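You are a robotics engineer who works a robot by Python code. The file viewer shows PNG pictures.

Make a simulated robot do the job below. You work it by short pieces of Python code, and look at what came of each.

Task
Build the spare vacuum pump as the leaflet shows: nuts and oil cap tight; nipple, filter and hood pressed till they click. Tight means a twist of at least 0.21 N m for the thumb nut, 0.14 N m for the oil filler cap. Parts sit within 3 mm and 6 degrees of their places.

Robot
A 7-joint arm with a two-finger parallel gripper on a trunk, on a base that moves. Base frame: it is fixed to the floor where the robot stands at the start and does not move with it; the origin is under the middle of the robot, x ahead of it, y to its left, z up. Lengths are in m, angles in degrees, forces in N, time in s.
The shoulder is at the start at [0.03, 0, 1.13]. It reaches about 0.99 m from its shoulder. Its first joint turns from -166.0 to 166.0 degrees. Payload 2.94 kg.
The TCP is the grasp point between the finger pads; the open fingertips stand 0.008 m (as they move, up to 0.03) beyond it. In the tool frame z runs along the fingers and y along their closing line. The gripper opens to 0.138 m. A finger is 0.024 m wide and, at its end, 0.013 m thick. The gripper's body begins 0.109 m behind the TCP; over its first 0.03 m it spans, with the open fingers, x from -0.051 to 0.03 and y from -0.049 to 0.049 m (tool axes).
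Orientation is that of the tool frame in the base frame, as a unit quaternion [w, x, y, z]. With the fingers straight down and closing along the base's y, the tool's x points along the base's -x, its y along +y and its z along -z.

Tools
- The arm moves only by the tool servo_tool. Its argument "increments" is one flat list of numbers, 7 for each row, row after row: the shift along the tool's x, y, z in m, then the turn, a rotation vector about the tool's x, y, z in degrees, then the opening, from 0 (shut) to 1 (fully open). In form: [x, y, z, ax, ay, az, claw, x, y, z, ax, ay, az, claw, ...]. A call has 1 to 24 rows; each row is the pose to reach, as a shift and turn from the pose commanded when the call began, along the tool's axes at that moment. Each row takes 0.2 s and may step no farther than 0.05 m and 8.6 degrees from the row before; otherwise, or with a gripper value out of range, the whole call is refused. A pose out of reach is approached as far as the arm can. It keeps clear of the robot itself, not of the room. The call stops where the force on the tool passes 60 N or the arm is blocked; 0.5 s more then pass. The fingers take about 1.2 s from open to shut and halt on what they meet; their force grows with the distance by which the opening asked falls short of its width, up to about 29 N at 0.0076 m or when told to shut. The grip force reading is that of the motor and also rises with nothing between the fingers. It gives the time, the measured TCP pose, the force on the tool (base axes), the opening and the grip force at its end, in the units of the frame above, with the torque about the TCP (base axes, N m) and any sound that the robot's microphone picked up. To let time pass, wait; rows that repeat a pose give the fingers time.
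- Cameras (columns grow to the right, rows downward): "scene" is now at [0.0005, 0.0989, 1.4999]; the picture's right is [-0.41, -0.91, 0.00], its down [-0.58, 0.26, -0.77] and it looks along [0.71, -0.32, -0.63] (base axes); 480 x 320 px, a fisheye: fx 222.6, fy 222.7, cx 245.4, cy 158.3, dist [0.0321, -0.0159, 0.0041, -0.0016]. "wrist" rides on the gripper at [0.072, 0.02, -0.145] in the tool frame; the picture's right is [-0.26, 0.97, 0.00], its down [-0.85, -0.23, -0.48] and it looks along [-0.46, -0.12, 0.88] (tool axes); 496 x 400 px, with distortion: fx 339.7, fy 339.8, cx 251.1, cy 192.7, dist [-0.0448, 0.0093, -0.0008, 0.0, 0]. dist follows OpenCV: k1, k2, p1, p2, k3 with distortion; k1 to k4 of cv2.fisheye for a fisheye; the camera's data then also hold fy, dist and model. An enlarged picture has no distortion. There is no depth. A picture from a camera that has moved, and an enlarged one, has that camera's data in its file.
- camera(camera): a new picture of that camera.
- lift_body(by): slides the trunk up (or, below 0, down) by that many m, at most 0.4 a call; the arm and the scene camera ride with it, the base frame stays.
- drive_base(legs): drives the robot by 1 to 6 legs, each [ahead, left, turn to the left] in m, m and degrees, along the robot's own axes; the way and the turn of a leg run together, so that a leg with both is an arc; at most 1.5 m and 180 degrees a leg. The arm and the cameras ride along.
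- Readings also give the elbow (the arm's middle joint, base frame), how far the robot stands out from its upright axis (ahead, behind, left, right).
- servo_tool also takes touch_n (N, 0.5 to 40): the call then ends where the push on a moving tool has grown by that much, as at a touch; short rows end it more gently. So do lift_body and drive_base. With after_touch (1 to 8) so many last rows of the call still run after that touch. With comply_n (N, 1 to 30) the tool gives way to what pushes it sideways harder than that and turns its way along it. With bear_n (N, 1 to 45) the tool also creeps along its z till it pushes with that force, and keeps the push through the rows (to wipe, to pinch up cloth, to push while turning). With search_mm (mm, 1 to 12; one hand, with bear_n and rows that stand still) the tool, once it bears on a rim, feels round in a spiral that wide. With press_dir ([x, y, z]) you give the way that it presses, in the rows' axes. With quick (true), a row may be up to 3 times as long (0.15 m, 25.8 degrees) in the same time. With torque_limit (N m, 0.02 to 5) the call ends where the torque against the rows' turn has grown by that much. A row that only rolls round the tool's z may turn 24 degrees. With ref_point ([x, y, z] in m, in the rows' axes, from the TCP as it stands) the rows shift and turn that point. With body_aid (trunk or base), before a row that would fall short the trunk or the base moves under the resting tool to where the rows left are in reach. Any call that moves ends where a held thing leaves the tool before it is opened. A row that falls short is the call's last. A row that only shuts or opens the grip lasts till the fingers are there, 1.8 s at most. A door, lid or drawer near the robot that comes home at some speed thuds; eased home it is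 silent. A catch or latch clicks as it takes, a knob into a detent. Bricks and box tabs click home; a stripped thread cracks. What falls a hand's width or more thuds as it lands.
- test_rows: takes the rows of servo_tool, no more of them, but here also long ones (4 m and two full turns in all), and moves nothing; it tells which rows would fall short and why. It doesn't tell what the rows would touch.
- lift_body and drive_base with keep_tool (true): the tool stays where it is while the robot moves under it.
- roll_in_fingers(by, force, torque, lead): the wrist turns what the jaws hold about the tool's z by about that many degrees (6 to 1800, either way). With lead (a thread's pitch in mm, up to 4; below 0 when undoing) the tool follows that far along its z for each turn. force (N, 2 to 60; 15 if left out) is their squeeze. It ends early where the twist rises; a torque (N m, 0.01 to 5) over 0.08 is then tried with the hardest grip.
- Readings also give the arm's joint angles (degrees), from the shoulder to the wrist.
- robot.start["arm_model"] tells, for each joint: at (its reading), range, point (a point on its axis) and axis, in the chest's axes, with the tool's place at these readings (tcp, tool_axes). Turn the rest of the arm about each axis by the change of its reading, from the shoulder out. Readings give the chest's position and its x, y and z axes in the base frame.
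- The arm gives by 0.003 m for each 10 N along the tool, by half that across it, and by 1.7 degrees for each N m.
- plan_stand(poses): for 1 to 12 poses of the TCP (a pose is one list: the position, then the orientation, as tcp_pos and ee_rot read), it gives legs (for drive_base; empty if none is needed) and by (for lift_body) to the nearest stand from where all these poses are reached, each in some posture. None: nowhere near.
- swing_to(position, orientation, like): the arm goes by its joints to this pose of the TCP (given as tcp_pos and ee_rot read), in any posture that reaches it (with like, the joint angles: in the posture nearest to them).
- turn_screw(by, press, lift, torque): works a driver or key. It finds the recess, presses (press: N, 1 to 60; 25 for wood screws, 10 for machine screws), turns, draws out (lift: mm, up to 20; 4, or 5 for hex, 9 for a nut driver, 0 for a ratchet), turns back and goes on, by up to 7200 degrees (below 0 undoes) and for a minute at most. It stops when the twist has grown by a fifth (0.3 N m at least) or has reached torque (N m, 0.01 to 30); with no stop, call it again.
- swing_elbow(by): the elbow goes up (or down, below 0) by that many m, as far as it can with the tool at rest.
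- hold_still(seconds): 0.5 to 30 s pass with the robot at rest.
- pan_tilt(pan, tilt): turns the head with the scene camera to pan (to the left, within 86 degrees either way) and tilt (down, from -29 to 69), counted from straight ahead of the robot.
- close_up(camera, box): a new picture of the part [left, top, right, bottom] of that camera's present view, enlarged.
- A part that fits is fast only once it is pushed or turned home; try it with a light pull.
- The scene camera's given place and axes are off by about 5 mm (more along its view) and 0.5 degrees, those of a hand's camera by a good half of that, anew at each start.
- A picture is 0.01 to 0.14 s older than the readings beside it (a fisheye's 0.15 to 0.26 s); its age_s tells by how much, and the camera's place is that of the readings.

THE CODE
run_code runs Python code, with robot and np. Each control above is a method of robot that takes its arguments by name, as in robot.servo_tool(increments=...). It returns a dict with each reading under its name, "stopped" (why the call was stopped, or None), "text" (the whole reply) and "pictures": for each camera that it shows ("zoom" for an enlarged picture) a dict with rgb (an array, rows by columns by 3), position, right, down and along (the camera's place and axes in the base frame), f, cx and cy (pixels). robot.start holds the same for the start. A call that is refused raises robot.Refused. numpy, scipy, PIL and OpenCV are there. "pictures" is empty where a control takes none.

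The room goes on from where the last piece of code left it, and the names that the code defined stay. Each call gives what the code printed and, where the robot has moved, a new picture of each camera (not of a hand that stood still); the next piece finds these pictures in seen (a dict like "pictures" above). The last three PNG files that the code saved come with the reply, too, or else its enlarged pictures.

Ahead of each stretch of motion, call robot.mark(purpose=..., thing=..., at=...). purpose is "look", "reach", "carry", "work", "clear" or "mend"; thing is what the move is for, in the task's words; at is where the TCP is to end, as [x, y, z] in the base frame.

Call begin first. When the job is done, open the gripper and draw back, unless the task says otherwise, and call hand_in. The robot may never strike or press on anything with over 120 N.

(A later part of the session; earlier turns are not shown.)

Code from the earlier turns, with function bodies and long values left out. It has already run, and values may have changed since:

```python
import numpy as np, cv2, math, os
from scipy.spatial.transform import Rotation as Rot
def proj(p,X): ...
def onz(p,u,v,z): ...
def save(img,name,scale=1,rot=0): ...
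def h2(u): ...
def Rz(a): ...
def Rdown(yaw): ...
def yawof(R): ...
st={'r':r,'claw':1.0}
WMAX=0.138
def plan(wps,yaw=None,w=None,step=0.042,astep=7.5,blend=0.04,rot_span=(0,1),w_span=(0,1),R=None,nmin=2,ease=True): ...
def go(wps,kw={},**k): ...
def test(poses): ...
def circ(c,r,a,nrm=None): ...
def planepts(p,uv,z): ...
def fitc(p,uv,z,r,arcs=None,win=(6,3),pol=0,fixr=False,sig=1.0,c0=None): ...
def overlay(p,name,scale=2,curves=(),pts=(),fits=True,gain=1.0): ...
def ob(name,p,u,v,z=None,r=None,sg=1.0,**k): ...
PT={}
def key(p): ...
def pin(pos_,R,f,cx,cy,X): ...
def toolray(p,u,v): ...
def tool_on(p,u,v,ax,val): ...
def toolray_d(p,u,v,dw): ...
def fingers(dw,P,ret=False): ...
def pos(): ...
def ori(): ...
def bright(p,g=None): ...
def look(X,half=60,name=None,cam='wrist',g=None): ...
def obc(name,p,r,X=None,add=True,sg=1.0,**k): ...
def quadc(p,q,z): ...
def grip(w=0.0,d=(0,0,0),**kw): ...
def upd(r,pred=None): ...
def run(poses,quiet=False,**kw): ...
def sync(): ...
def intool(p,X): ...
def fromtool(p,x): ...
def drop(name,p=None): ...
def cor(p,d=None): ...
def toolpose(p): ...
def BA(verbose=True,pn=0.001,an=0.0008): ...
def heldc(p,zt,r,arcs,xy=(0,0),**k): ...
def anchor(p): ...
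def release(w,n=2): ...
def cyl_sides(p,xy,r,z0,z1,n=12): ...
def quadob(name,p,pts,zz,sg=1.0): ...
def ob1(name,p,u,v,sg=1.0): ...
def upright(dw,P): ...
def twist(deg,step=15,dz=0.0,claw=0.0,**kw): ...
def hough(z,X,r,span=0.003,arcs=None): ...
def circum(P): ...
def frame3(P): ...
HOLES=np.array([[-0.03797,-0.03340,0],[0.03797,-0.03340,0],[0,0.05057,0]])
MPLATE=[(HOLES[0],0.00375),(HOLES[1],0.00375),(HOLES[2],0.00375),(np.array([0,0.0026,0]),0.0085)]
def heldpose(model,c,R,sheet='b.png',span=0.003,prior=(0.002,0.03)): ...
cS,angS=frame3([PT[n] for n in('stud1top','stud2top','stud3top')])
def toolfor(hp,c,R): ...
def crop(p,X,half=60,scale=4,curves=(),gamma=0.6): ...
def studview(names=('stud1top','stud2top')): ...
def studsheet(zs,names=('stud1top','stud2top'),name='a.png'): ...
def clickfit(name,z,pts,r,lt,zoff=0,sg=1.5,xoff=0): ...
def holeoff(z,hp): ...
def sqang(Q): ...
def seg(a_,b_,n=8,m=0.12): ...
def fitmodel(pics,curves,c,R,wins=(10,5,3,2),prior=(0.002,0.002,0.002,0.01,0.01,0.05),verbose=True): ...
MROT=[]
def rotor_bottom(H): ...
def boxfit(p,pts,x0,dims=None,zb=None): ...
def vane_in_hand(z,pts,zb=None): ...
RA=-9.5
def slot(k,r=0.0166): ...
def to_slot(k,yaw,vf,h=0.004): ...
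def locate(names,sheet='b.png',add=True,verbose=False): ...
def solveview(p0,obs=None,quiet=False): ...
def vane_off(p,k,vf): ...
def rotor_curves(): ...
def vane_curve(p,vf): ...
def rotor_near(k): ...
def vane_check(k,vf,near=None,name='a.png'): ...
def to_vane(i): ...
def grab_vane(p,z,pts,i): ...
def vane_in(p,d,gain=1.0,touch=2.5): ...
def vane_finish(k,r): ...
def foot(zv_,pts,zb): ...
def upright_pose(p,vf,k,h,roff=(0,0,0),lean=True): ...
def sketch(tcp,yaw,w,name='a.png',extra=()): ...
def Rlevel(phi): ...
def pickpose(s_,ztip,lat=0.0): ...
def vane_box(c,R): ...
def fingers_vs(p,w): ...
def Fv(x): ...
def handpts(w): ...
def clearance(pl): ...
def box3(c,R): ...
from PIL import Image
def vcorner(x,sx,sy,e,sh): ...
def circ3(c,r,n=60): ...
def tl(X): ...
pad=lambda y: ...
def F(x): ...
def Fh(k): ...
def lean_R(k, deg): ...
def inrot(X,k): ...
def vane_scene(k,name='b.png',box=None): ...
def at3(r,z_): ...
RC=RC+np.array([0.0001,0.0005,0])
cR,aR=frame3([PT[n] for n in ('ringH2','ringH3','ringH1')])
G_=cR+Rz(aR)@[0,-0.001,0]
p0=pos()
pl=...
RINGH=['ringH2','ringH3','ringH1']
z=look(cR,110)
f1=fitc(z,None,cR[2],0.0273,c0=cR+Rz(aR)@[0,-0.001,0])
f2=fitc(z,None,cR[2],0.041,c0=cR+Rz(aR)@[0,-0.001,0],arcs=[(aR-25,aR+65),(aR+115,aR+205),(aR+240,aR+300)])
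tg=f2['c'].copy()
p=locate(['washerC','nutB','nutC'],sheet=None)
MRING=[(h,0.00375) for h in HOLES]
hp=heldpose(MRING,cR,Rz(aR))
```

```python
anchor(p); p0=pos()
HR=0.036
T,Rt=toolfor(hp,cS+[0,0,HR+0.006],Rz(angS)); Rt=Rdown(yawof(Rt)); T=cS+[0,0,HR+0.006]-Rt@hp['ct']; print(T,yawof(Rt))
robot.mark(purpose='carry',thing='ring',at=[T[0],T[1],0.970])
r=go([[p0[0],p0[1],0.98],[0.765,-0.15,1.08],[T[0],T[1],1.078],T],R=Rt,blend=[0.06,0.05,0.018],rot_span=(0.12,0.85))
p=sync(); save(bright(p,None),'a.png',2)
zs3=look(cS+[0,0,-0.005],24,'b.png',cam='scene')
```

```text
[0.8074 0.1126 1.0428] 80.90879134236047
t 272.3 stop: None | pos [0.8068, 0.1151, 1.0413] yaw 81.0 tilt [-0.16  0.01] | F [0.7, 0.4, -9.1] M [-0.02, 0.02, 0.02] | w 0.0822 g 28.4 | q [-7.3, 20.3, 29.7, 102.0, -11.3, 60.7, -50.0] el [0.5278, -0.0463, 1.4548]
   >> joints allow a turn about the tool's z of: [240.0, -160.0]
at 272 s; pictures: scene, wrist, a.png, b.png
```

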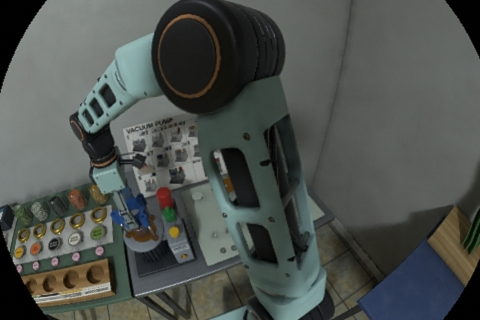

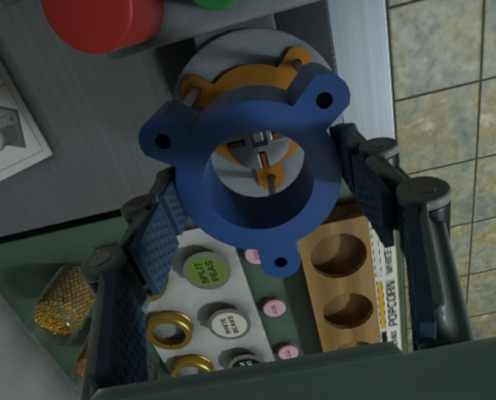

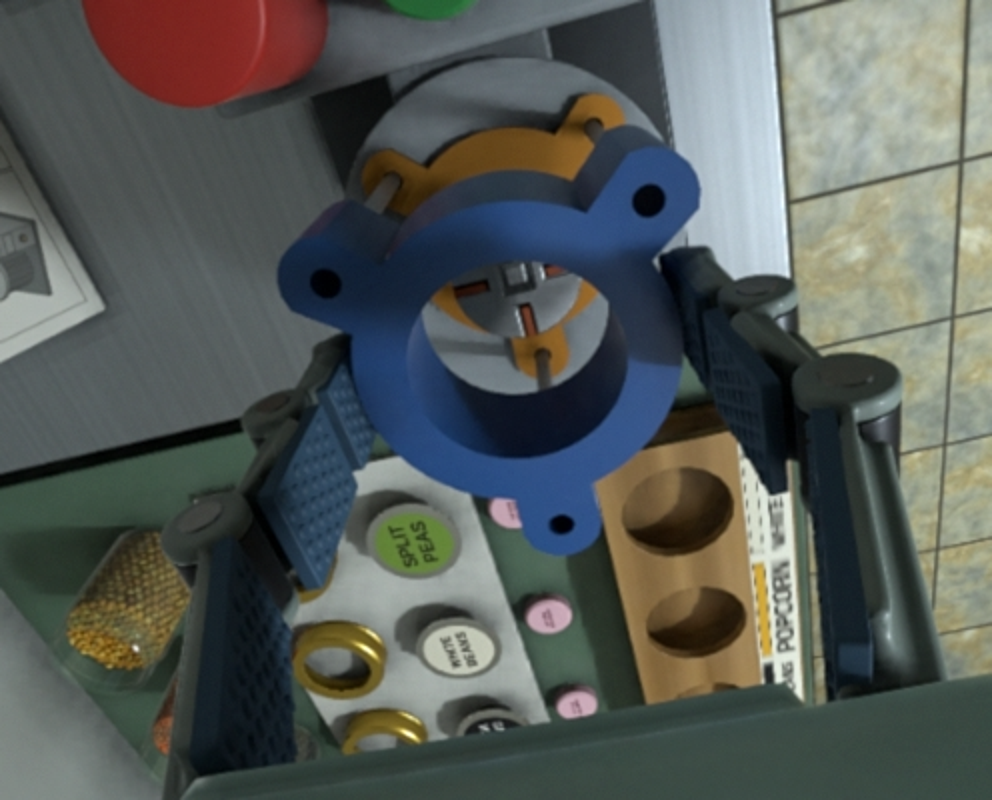

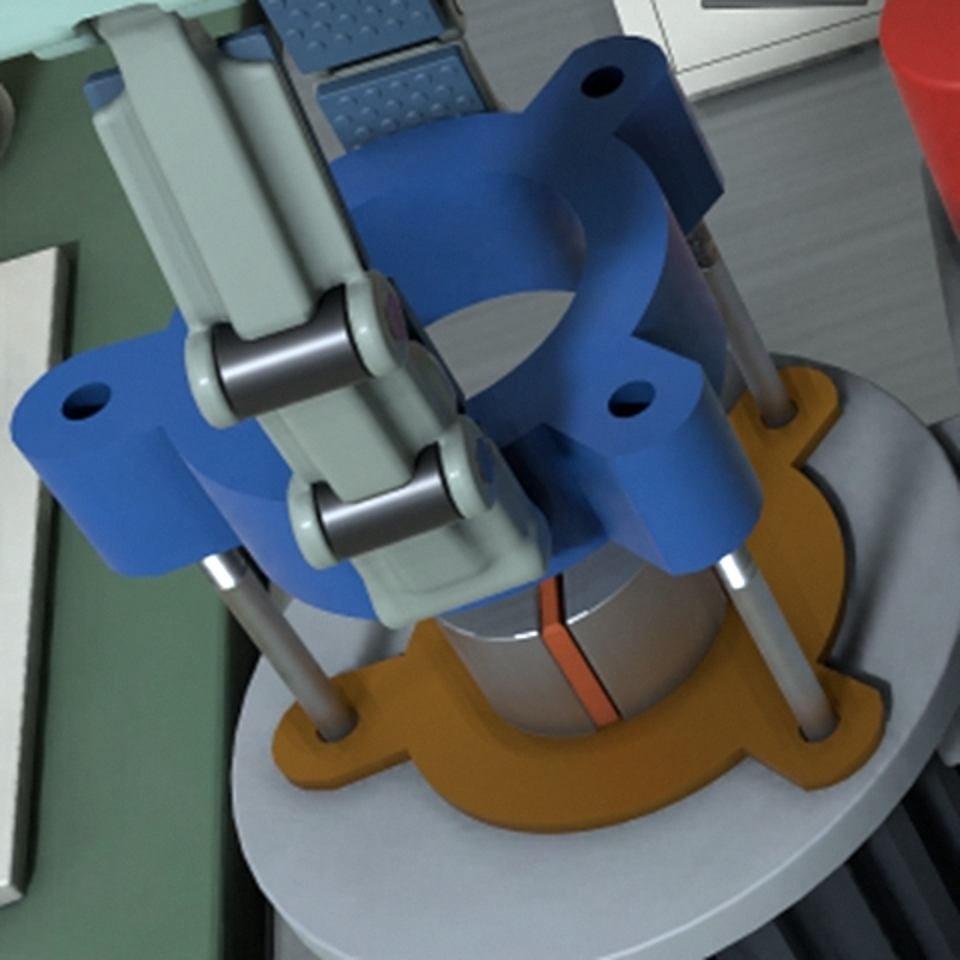

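```python
def studlines(p,zr=(0.930,0.975),names=('stud1top','stud2top','stud3top')):
    out=[]
    for n in names:
        S_=PT[n]; d=(S_-np.array(p['position']))[:2]; d/=np.linalg.norm(d); nn=np.array([-d[1],d[0],0])
        z0,z1=zr[n] if isinstance(zr,dict) else zr
        for sg in(1,-1): out.append(np.array([[S_[0],S_[1],q] for q in np.linspace(z0,z1,14)])+sg*0.003*nn)
    return out
p=sync()
zA=look(RC+[0,0.015,-0.005],45); zB=look(PT['stud1top']-[0,0,0.055],42); zC=look(PT['stud2top']-[0,0,0.055],42)
ims=[]
for z_ in (zA,zB,zC):
    overlay(z_,'t.png',gain=1.4,curves=rotor_curves()+studlines(p)); ims.append(np.array(Image.open('t.png').resize((660,524))))
save(np.hstack(ims),'a.png')
hp=heldpose(MRING,fromtool(p,hp['ct']),toolpose(p)[1]@hp['Rt'],sheet=None or 's.png')
print(len(MROT))
```

```text
hole d 7.48 inl 1.00 sc 1.00 
   hole d 7.48 inl 1.00 sc 1.00 
   hole d 7.44 inl 1.00 sc 1.00 
part at [0.8076 0.1162 1.036 ] yaw -9.20 lean [0.18 0.25] in tool mm [-1.46  0.03  6.91] sd [0.03 0.05 0.11] [0.08 0.31 0.06] res [ 0. -0.  0.  0. -0. -0.]
20
at 272 s; pictures: t.png, a.png, s.png
```

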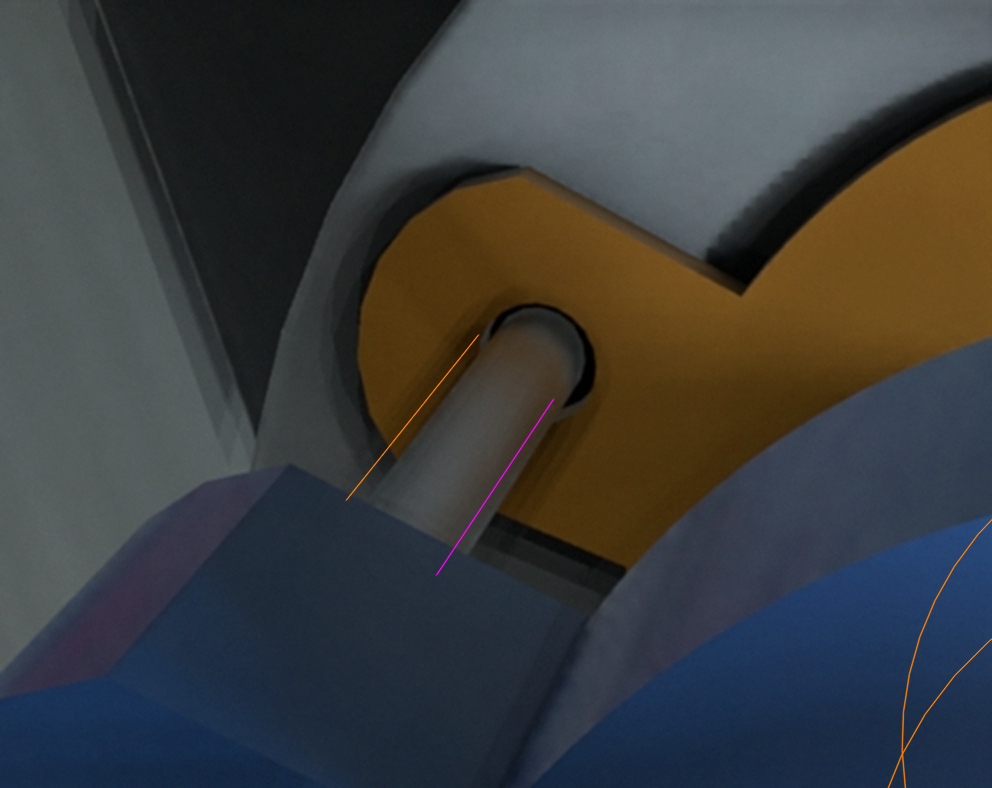

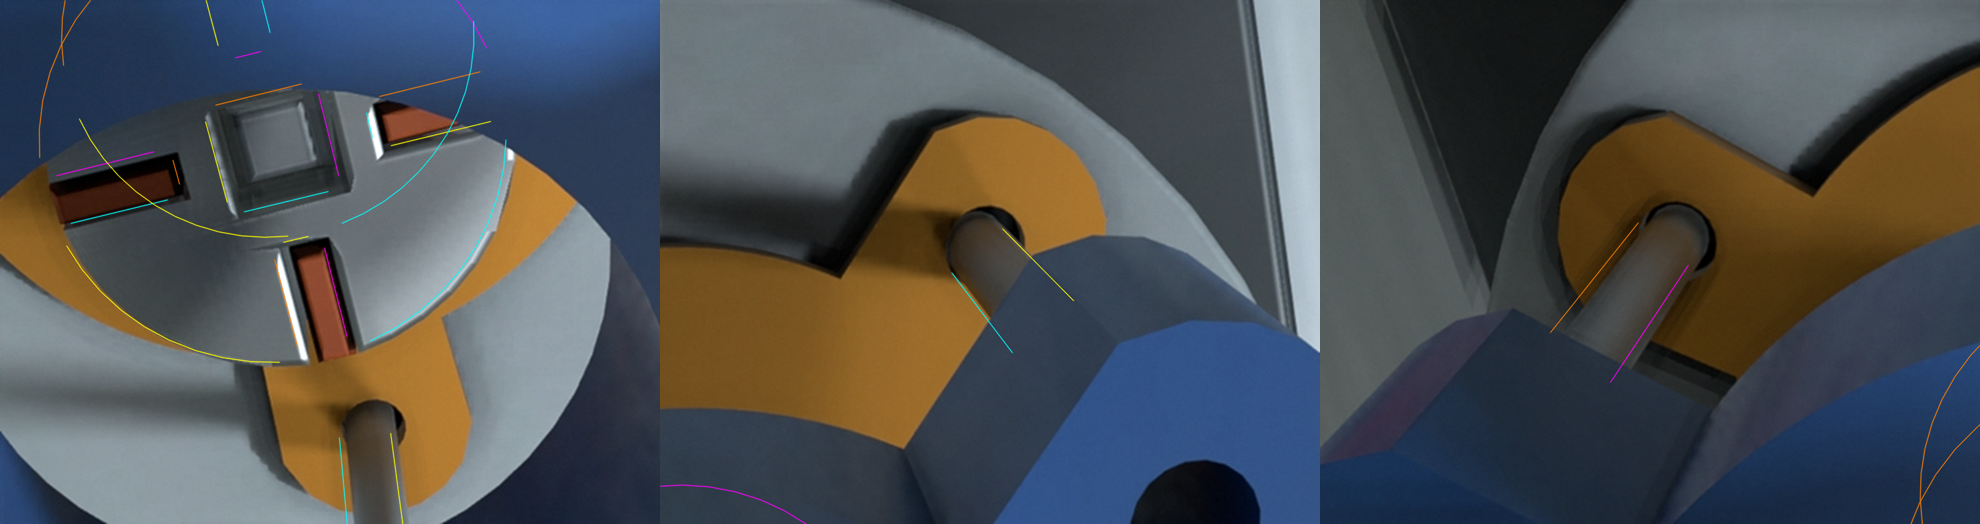

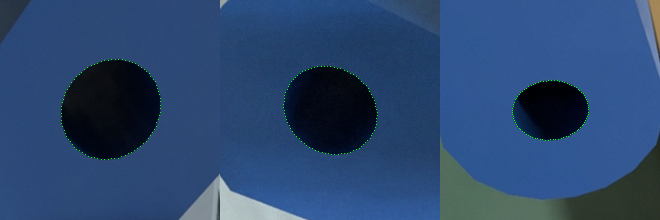

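```python
def visible(curves,z_,poly,scale):
    out=[]; poly=(np.array(poly,np.float32)/scale)
    for M in curves:
        uv=proj(cor(z_),M); m=np.array([cv2.pointPolygonTest(poly,(float(u),float(v)),True)>5 for u,v in uv])
        if m.sum()>=3: out.append(M[m])
    return out
polyA=[(0,197),(150,110),(300,88),(450,120),(600,220),(600,380),(480,520),(250,500),(0,300)]
cv_=visible([M@Rz(RA).T+RC for M in MROT],zA,polyA,1.3306)
h=fitmodel(zA,[M-RC for M in cv_],RC,np.eye(3),prior=(0.002,0.002,0.001,0.001,0.001,0.003),wins=(6,3,2))
print('rotor seen off',np.round((h['c']-RC)*1e3,2))
sl=studlines(p,dict(stud1top=(0.930,0.954),stud2top=(0.930,0.966),stud3top=(0.930,0.965)))
h2_=fitmodel([zA,zB,zC],[M-cS for M in sl]+[M-cS for M in cv_],cS,np.eye(3),prior=(0.002,0.002,0.0015,0.001,0.001,0.003),wins=(10,5,3))
print('studs seen off',np.round((h2_['c']-cS)*1e3,2))
print('ring - studs',np.round((hp['c']-h2_['c'])*1e3,2))
pc=cor(zs3)
for n,(u,v),(ub,vb) in [('stud1top',(632,398),(819,727)),('stud2top',(602,81),(778,414)),('stud3top',(86,401),(335,727))]:
    print(n,np.round((onz(pc,h2(u),h2(v),hp['c'][2])-PT[n])*1e3,1),np.round((onz(pc,h2(ub),h2(vb),0.9272)-PT[n])*1e3,1))
```

```text
part at [0.8074 0.118  0.9622] yaw 0.05 lean [-0.  0.] in tool mm [-3.15  0.42 80.76] sd [0.06 0.17 0.46] [0.06 0.06 0.1 ] med res 0.22
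rotor seen off [-0.57  0.56  0.36]
part at [0.8071 0.1147 0.9941] yaw 0.11 lean [-0.06  0.03] in tool mm [ 0.11  0.27 48.86] sd [0.07 0.06 0.12] [0.07 0.09 0.06] med res 0.21
studs seen off [-0.56  0.62  0.16]
ring - studs [ 0.48  1.51 41.95]
stud1top [ 0.2  1.7 42.3] [ -1.4   0.1 -66.5]
stud2top [ 0.1  2.2 42. ] [ -0.8   0.1 -66.8]
stud3top [-0.3  2.3 42.2] [ -0.9   0.7 -66.7]
at 272 s; pictures: none, as the robot has not moved
```

```python
t_,R_=toolpose(p); cur=t_-(h2_['c']-cS)          # true TCP
st['pose']=(cur,ori()); st['var']=0.0002**2
b=cur-(hp['c']-h2_['c'])*[1,1,0]+[-0.0001,0.0001,0]
zend=0.9272+HR+0.0069-0.002
zz=[b[2]-0.001,b[2]-0.003,b[2]-0.006,b[2]-0.0095]+list(np.arange(b[2]-0.0145,zend+0.004,-0.005))+[zend+0.002,zend]
Rr=Rz(-0.12)@ori()
r=run([([b[0],b[1],q],Rr,0) for q in zz],touch_n=6)
zs3=look(cS+[0,0,-0.03],24,'b.png',cam='scene')
```

```text
t 274.4 stop: stopped in row 8: the force on the tool changed by as much as was asked; the commanded pose now lies on the row's line, as far along as the tool got | pos [0.8076, 0.1124, 1.0207] yaw 80.9 tilt [-0.25 -0.06] | F [-1.3, -0.1, -8.7] M [0.03, 0.03, -0.03] | w 0.0822 g 28.8 | q [-7.7, 21.9, 29.1, 103.6, -12.3, 57.8, -49.4] el [0.538, -0.0482, 1.4512]
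   >> joints allow a turn about the tool's z of: [240.0, -160.0]
   >> stopped in row 8: the force on the tool changed by as much as was asked; the commanded pose now lies on the row's line, as far along as the tool got
at 274 s; pictures: scene, wrist, b.png
```

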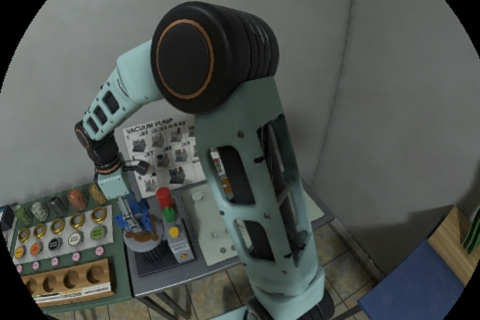

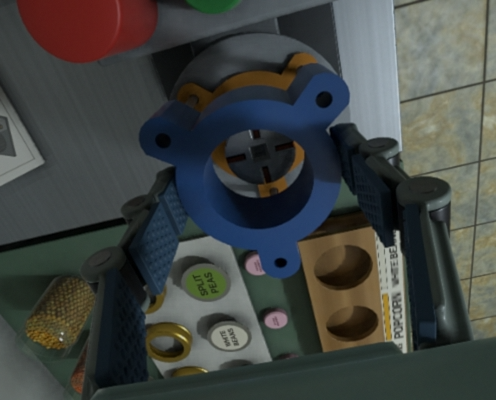

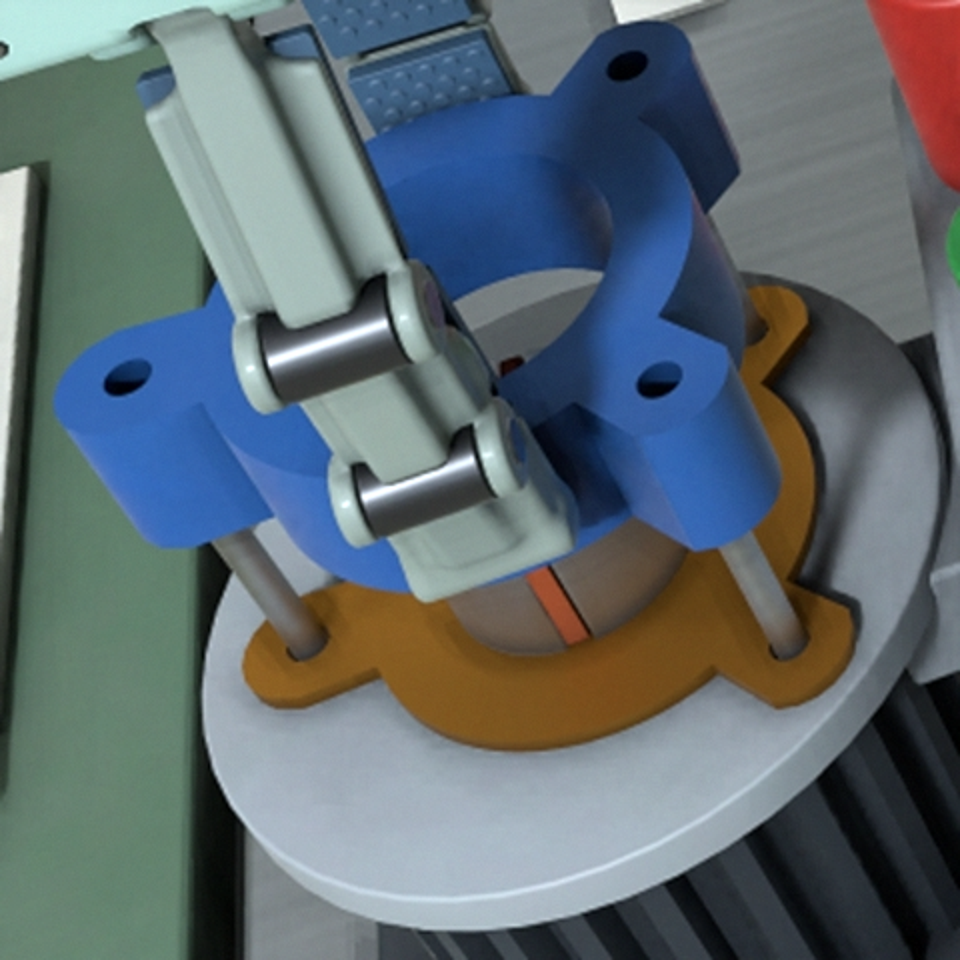

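```python
p=sync(); zA=look(RC+[0,0.004,0],45)
def rotor_fit(zA,shrink=0.0245,verbose=True):
    # rotor edges that show through the ring's bore
    c=fromtool(zA,hp['ct']); Rr_=toolpose(zA)[1]@hp['Rt']; cb=c+Rr_@[0,-0.001,0]
    a=np.linspace(0,360,60); pt=proj(cor(zA),circ(cb,0.0273,a)); pb=proj(cor(zA),circ(cb-[0,0,HR],0.0273,a))
    cv_=visible(visible([M@Rz(RA).T+RC for M in MROT],zA,pt,1),zA,pb,1)
    h=fitmodel(zA,[M-RC for M in cv_],RC,np.eye(3),prior=(0.002,0.002,0.001,0.001,0.001,0.003),wins=(10,6,3,2),verbose=verbose)
    return h
h=rotor_fit(zA); off=h['c']-RC; print('rotor seen off',np.round(off*1e3,2))
overlay(zA,'a.png',gain=2.0,curves=h['curves'])
hp=heldpose(MRING,fromtool(p,hp['ct']),toolpose(p)[1]@hp['Rt'],sheet='s.png')
print('ring - studs',np.round((hp['c']-off-cS)*1e3,2))
pc=cor(zs3)
for n,(u,v),(ub,vb) in [('stud1top',(660,379),(789,645)),('stud2top',(628,65),None or (760,320)),('stud3top',(128,377),(306,645))]:
    print(n,np.round((onz(pc,h2(u),h2(v),hp['c'][2]-off[2])-PT[n])*1e3,1),np.round((onz(pc,h2(ub),h2(vb),0.9272)-PT[n])*1e3,1))
```

```text
part at [0.8082 0.1168 0.9619] yaw -0.18 lean [0.02 0.01] in tool mm [-5.11  0.99 59.12] sd [0.05 0.11 0.29] [0.06 0.06 0.08] med res 0.33
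rotor seen off [ 0.21 -0.62  0.14]
   hole d 7.48 inl 1.00 sc 1.00 
   hole d 7.46 inl 1.00 sc 1.00 
   hole d 7.52 inl 1.00 sc 1.00 
part at [0.8087 0.1128 1.0139] yaw -9.50 lean [ 0.29 -0.66] in tool mm [-1.24 -0.01  7.11] sd [0.03 0.05 0.11] [0.08 0.35 0.07] res [ 0.  0. -0.  0. -0. -0.]
ring - studs [ 0.86 -0.69 19.91]
stud1top [ 0.8 -1.1 20.1] [ -1.1   0.4 -66.5]
stud2top [ 0.5 -1.  19.8] [  1.2  -2.4 -66.8]
stud3top [ 1.7 -0.4 20. ] [ -0.7   0.9 -66.7]
at 274 s; pictures: a.png, s.png
```

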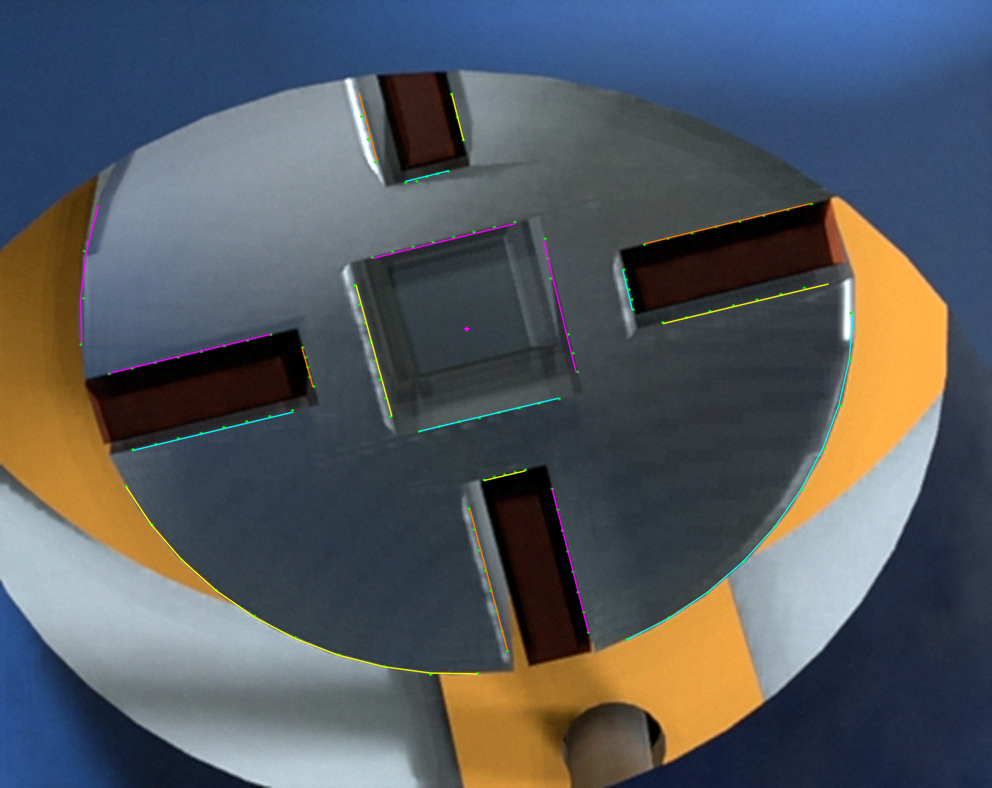

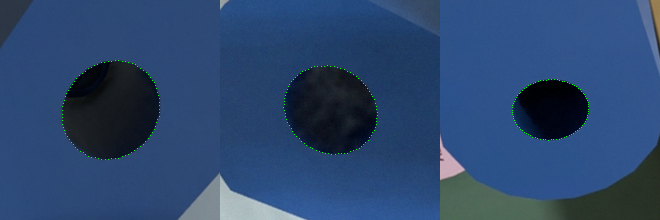

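```python
t_,R_=toolpose(p); cur=t_-off
st['pose']=(cur,ori()); st['var']=0.0002**2
b=cur+[-0.0011,0.0010,0]
Rr=Rot.from_rotvec(np.radians([-0.35,-0.2,0.05])).as_matrix()@ori()
zz=[b[2]-0.002,b[2]-0.006]+list(np.arange(b[2]-0.011,zend+0.004,-0.005))+[zend+0.002,zend]
r=run([([b[0],b[1],q],Rr,0) for q in zz],touch_n=8)
zs3=look(cS+[0,0,-0.04],24,'b.png',cam='scene')
p=sync(); zA=look(RC+[0,0.004,0],60,'a.png')
```

```text
t 277.7 stop: stopped in row 12: the force on the tool changed by as much as was asked; the commanded pose now lies on the row's line, as far along as the tool got | pos [0.8067, 0.1138, 0.9702] yaw 80.9 tilt [ 0.14 -0.34] | F [0.0, -0.6, -9.1] M [-0.04, 0.01, 0.03] | w 0.0822 g 28.8 | q [-9.5, 25.9, 27.4, 107.1, -15.5, 50.6, -46.4] el [0.5575, -0.0435, 1.4373]
   >> joints allow a turn about the tool's z of: [280.0, -160.0]
   >> stopped in row 12: the force on the tool changed by as much as was asked; the commanded pose now lies on the row's line, as far along as the tool got
at 278 s; pictures: scene, wrist, b.png, a.png
```

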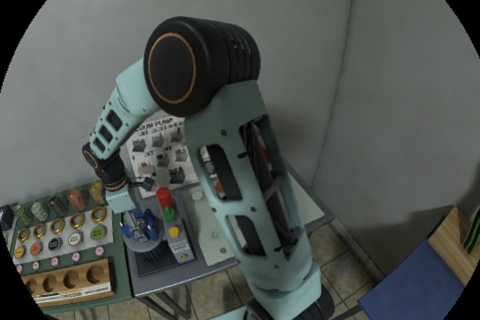

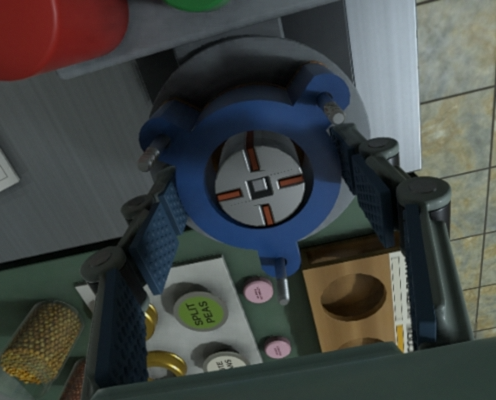

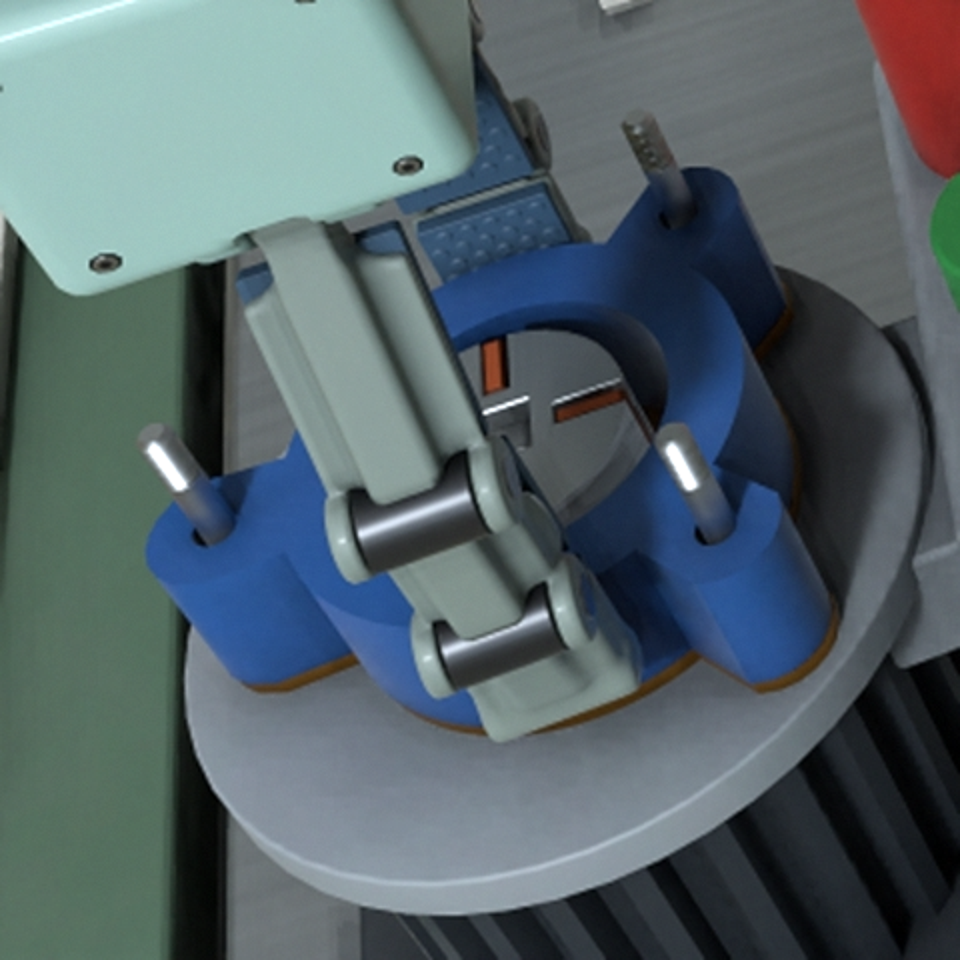

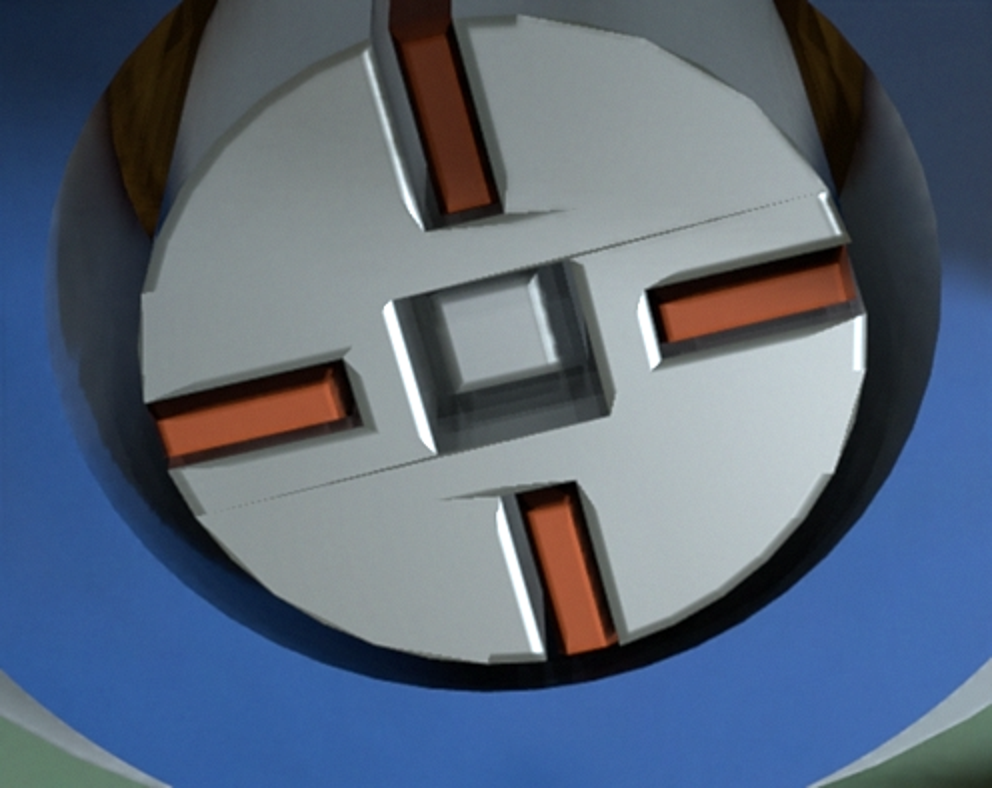

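```python
p=locate(['stud1top','stud2top','stud3top'],sheet=None); print(fromtool(p,hp['ct']))
anchor(p); b=pos()
r=run([(b-[0,0,0.0012],ori(),0),(b-[0,0,0.0024],ori(),0)])
robot.mark(purpose='clear',thing='ring',at=list(b+[0,0,0.08]))
r=grip(0.094)
p=locate(['stud1top','stud2top','stud3top'],sheet=None)
z=look(cS-[0,0,0.031],125,'a.png')
f1=fitc(z,None,0.9632,0.0273,c0=cS+Rz(angS)@[0,-0.001,0]); print(f1['c'],f1['r']*2e3,f1['res'])
zs3=look(cS+[0,0,-0.04],24,'b.png',cam='scene')
```

```text
marks ['stud1top', 'stud3top']
view: tool [0.8068 0.1132 0.9707] yaw 80.95 tilt [ 0.08 -0.22] corr mm [-1.86 -1.29  0.5 ] sd [0.12 0.13 0.14] res [0.1 0.1]
[0.807  0.1144 0.9636]
t 278.3 stop: None | pos [0.8068, 0.1139, 0.9702] yaw 80.9 tilt [ 0.14 -0.34] | F [0.2, -1.2, 0.4] M [-0.01, 0.43, -0.01] | w 0.0822 g 29.2 | q [-9.6, 26.0, 27.4, 107.0, -15.6, 50.6, -46.3] el [0.5587, -0.0376, 1.4394]
   >> joints allow a turn about the tool's z of: [280.0, -160.0]
t 279.9 stop: None | pos [0.8056, 0.1133, 0.9712] yaw 80.9 tilt [ 0.14 -0.34] | F [0.0, -0.1, -0.1] M [0.0, 0.0, 0.01] | w 0.0933 g 0.0 | q [-9.6, 25.9, 27.4, 107.1, -15.5, 50.7, -46.3] el [0.5593, -0.0435, 1.4388]
   >> mean force: [0.01, 0.04, -2.06]
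   >> joints allow a turn about the tool's z of: [280.0, -160.0]
  marks ['stud1top', 'stud2top', 'stud3top']
view: tool [0.8065 0.113  0.9711] yaw 80.90 tilt [ 0.18 -0.27] corr mm [-0.96 -0.09  0.26] sd [0.11 0.11 0.08] res [0.7 1.2 0.5]
[0.8071 0.1138 0.9632] 54.56097437740707 0.06457136191196446
at 280 s; pictures: scene, wrist, s.png, a.png, b.png
```

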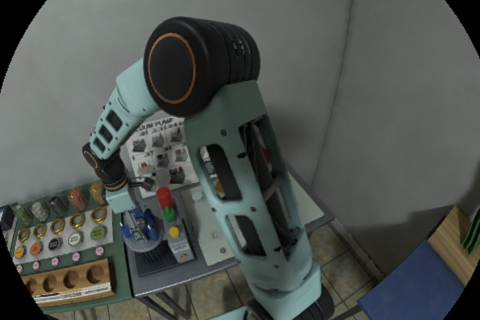

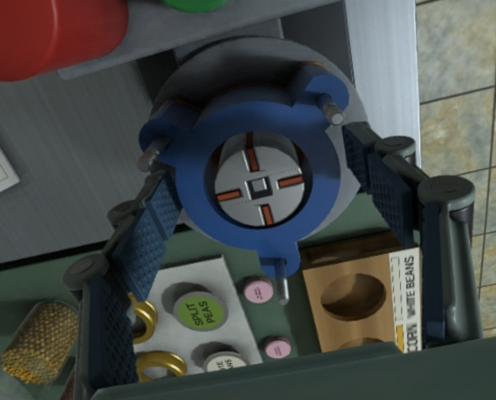

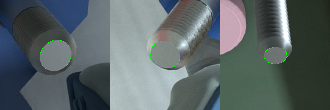

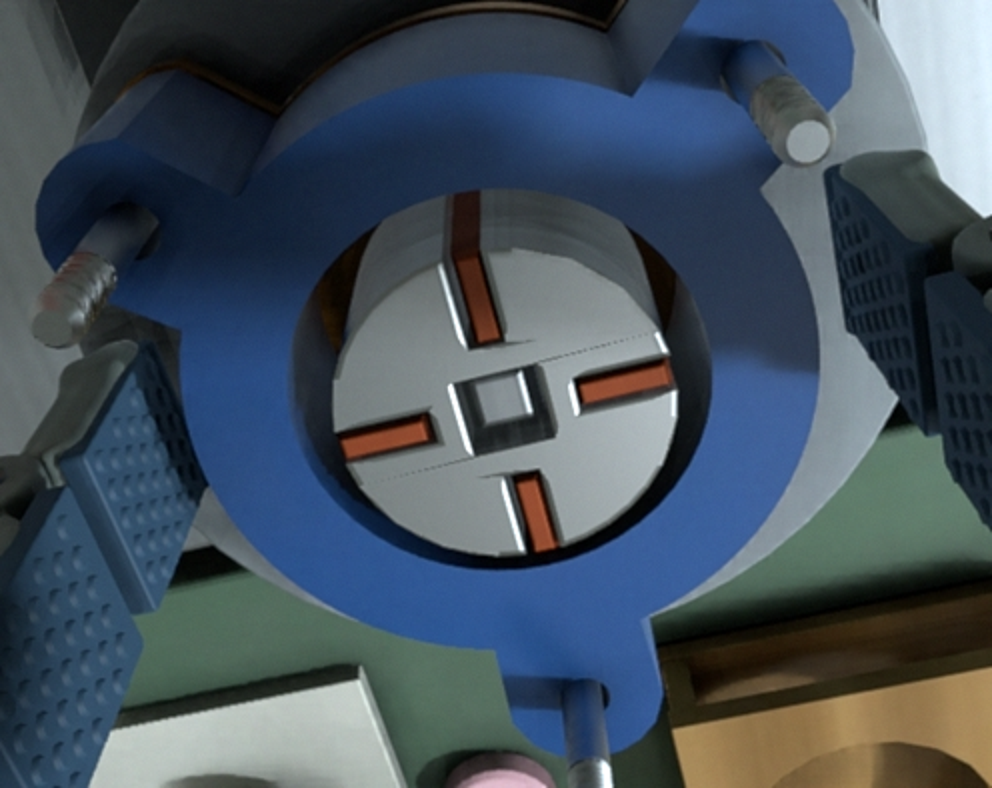

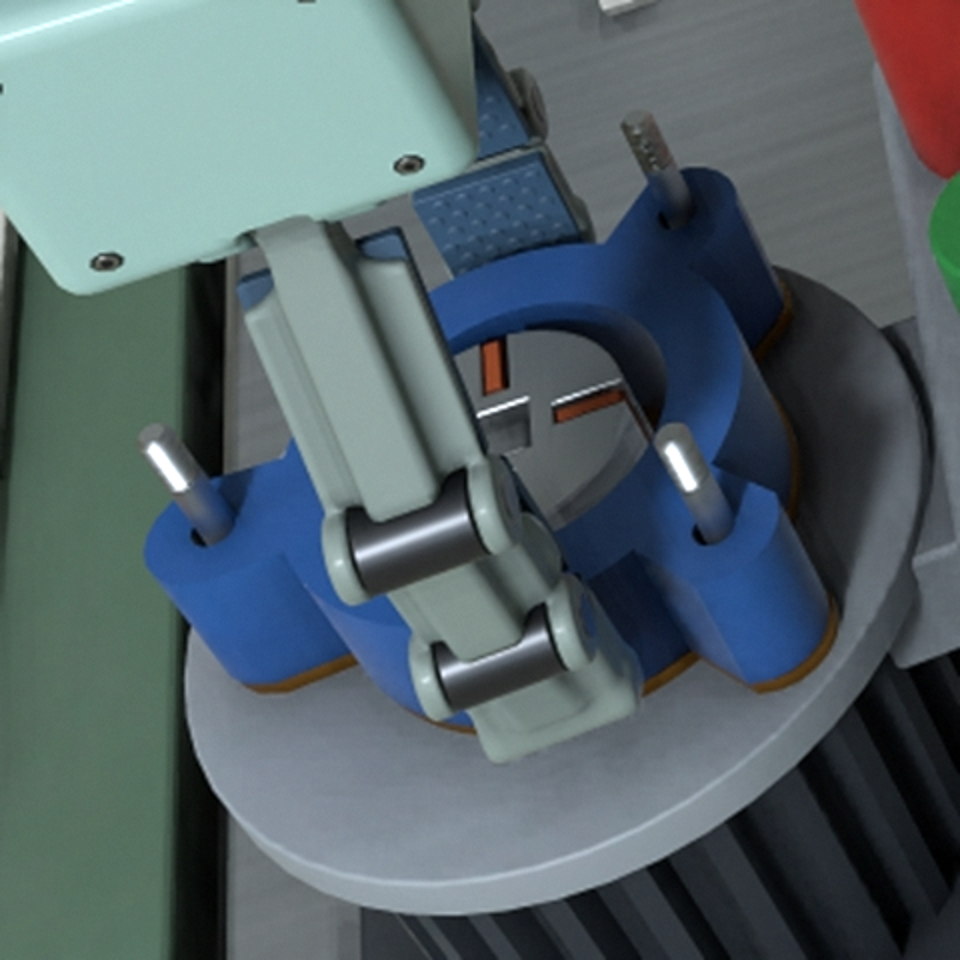

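```python
cB,aB=frame3([PT[n] for n in ('pBH1','pBH2','pBH3')]); cC,aC=frame3([PT[n] for n in ('coverH1','coverH2','coverH3')]); print(cB,aB,cC,aC)
zs3=look(np.array([0.94,-0.31,0.83]),34,None,cam='scene')
def fingers(c,yaw,w,ztip):
    R=Rdown(yaw); out=[]
    for sg in(1,-1):
        for yo,zo in((0.013,0),(0.0215,0.035)):
            out.append(np.array([np.array([c[0],c[1],ztip+zo])+R@[a,sg*(w/2+b),0] for a,b in[(0.012,0),(0.012,yo),(-0.012,yo),(-0.012,0),(0.012,0)]]))
    return out
overlay(zs3,'a.png',gain=1.3,curves=fingers(cB,81,0.096,0.815)+fingers(cC,81,0.096,0.815))
print(MPLATE)
```

```text
[ 0.92   -0.2471  0.8244] -8.971362829546678 [ 0.9012 -0.3649  0.8305] -8.911618969817567
[(array([-0.038 , -0.0334,  0.    ]), 0.00375), (array([ 0.038 , -0.0334,  0.    ]), 0.00375), (array([0.    , 0.0506, 0.    ]), 0.00375), (array([0.    , 0.0026, 0.    ]), 0.0085)]
at 280 s; pictures: a.png
```

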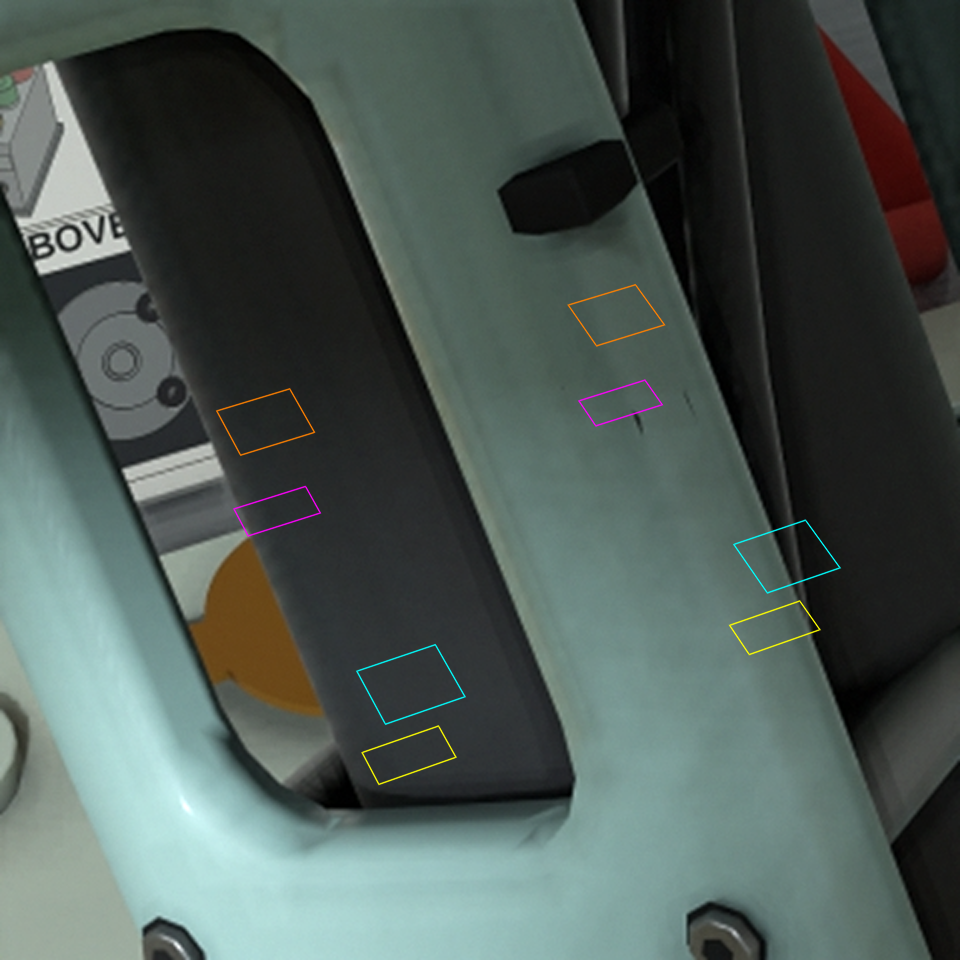

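```python
X=np.array([0.97,-0.32,0.83]); c_=[]
pics={k:v for k,v in globals().items() if isinstance(v,dict) and 'rgb' in v and 'position' in v}
for k,v in pics.items():
    try:
        u,w_=proj(cor(v),X)[0]; H_,W_=v['rgb'].shape[:2]
        if 30<u<W_-30 and 30<w_<H_-30 and np.dot(X-v['position'],v['along'])>0: c_.append((k,round(v['f']/np.linalg.norm(X-v['position'])),np.round(v['position'],2)))
    except Exception as e: pass
print(c_)
```

```text
[('s0', 425, array([0. , 0.1, 1.5])), ('w0', 804, array([0.28, 0.01, 1.34])), ('S', 178, array([0. , 0.1, 1.5])), ('S1', 228, array([0.36, 0.05, 1.5 ])), ('W1', 517, array([ 0.62, -0.09,  1.34])), ('wc', 975, array([ 0.62, -0.09,  1.34])), ('sb', 696, array([0.36, 0.05, 1.5 ])), ('S2', 228, array([0.36, 0.05, 1.5 ])), ('W2', 912, array([ 0.76, -0.38,  1.13])), ('w2b', 1660, array([ 0.76, -0.38,  1.13])), ('fr', 2456, array([ 0.76, -0.38,  1.13])), ('a1', 228, array([0.36, 0.05, 1.5 ])), ('zs3', 1570, array([0.36, 0.05, 1.5 ]))]
at 280 s; pictures: none, as the robot has not moved
```

```python
for k,nm in (('w2b','a.png'),('W2','b.png'),('sb','c.png')):
    q=pics[k]; q['_fits']=[]; overlay(q,nm,gain=1.4,curves=fingers(cB,81,0.096,0.815)+fingers(cC,81,0.096,0.815))
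```

```text
at 280 s; pictures: a.png, b.png, c.png
```

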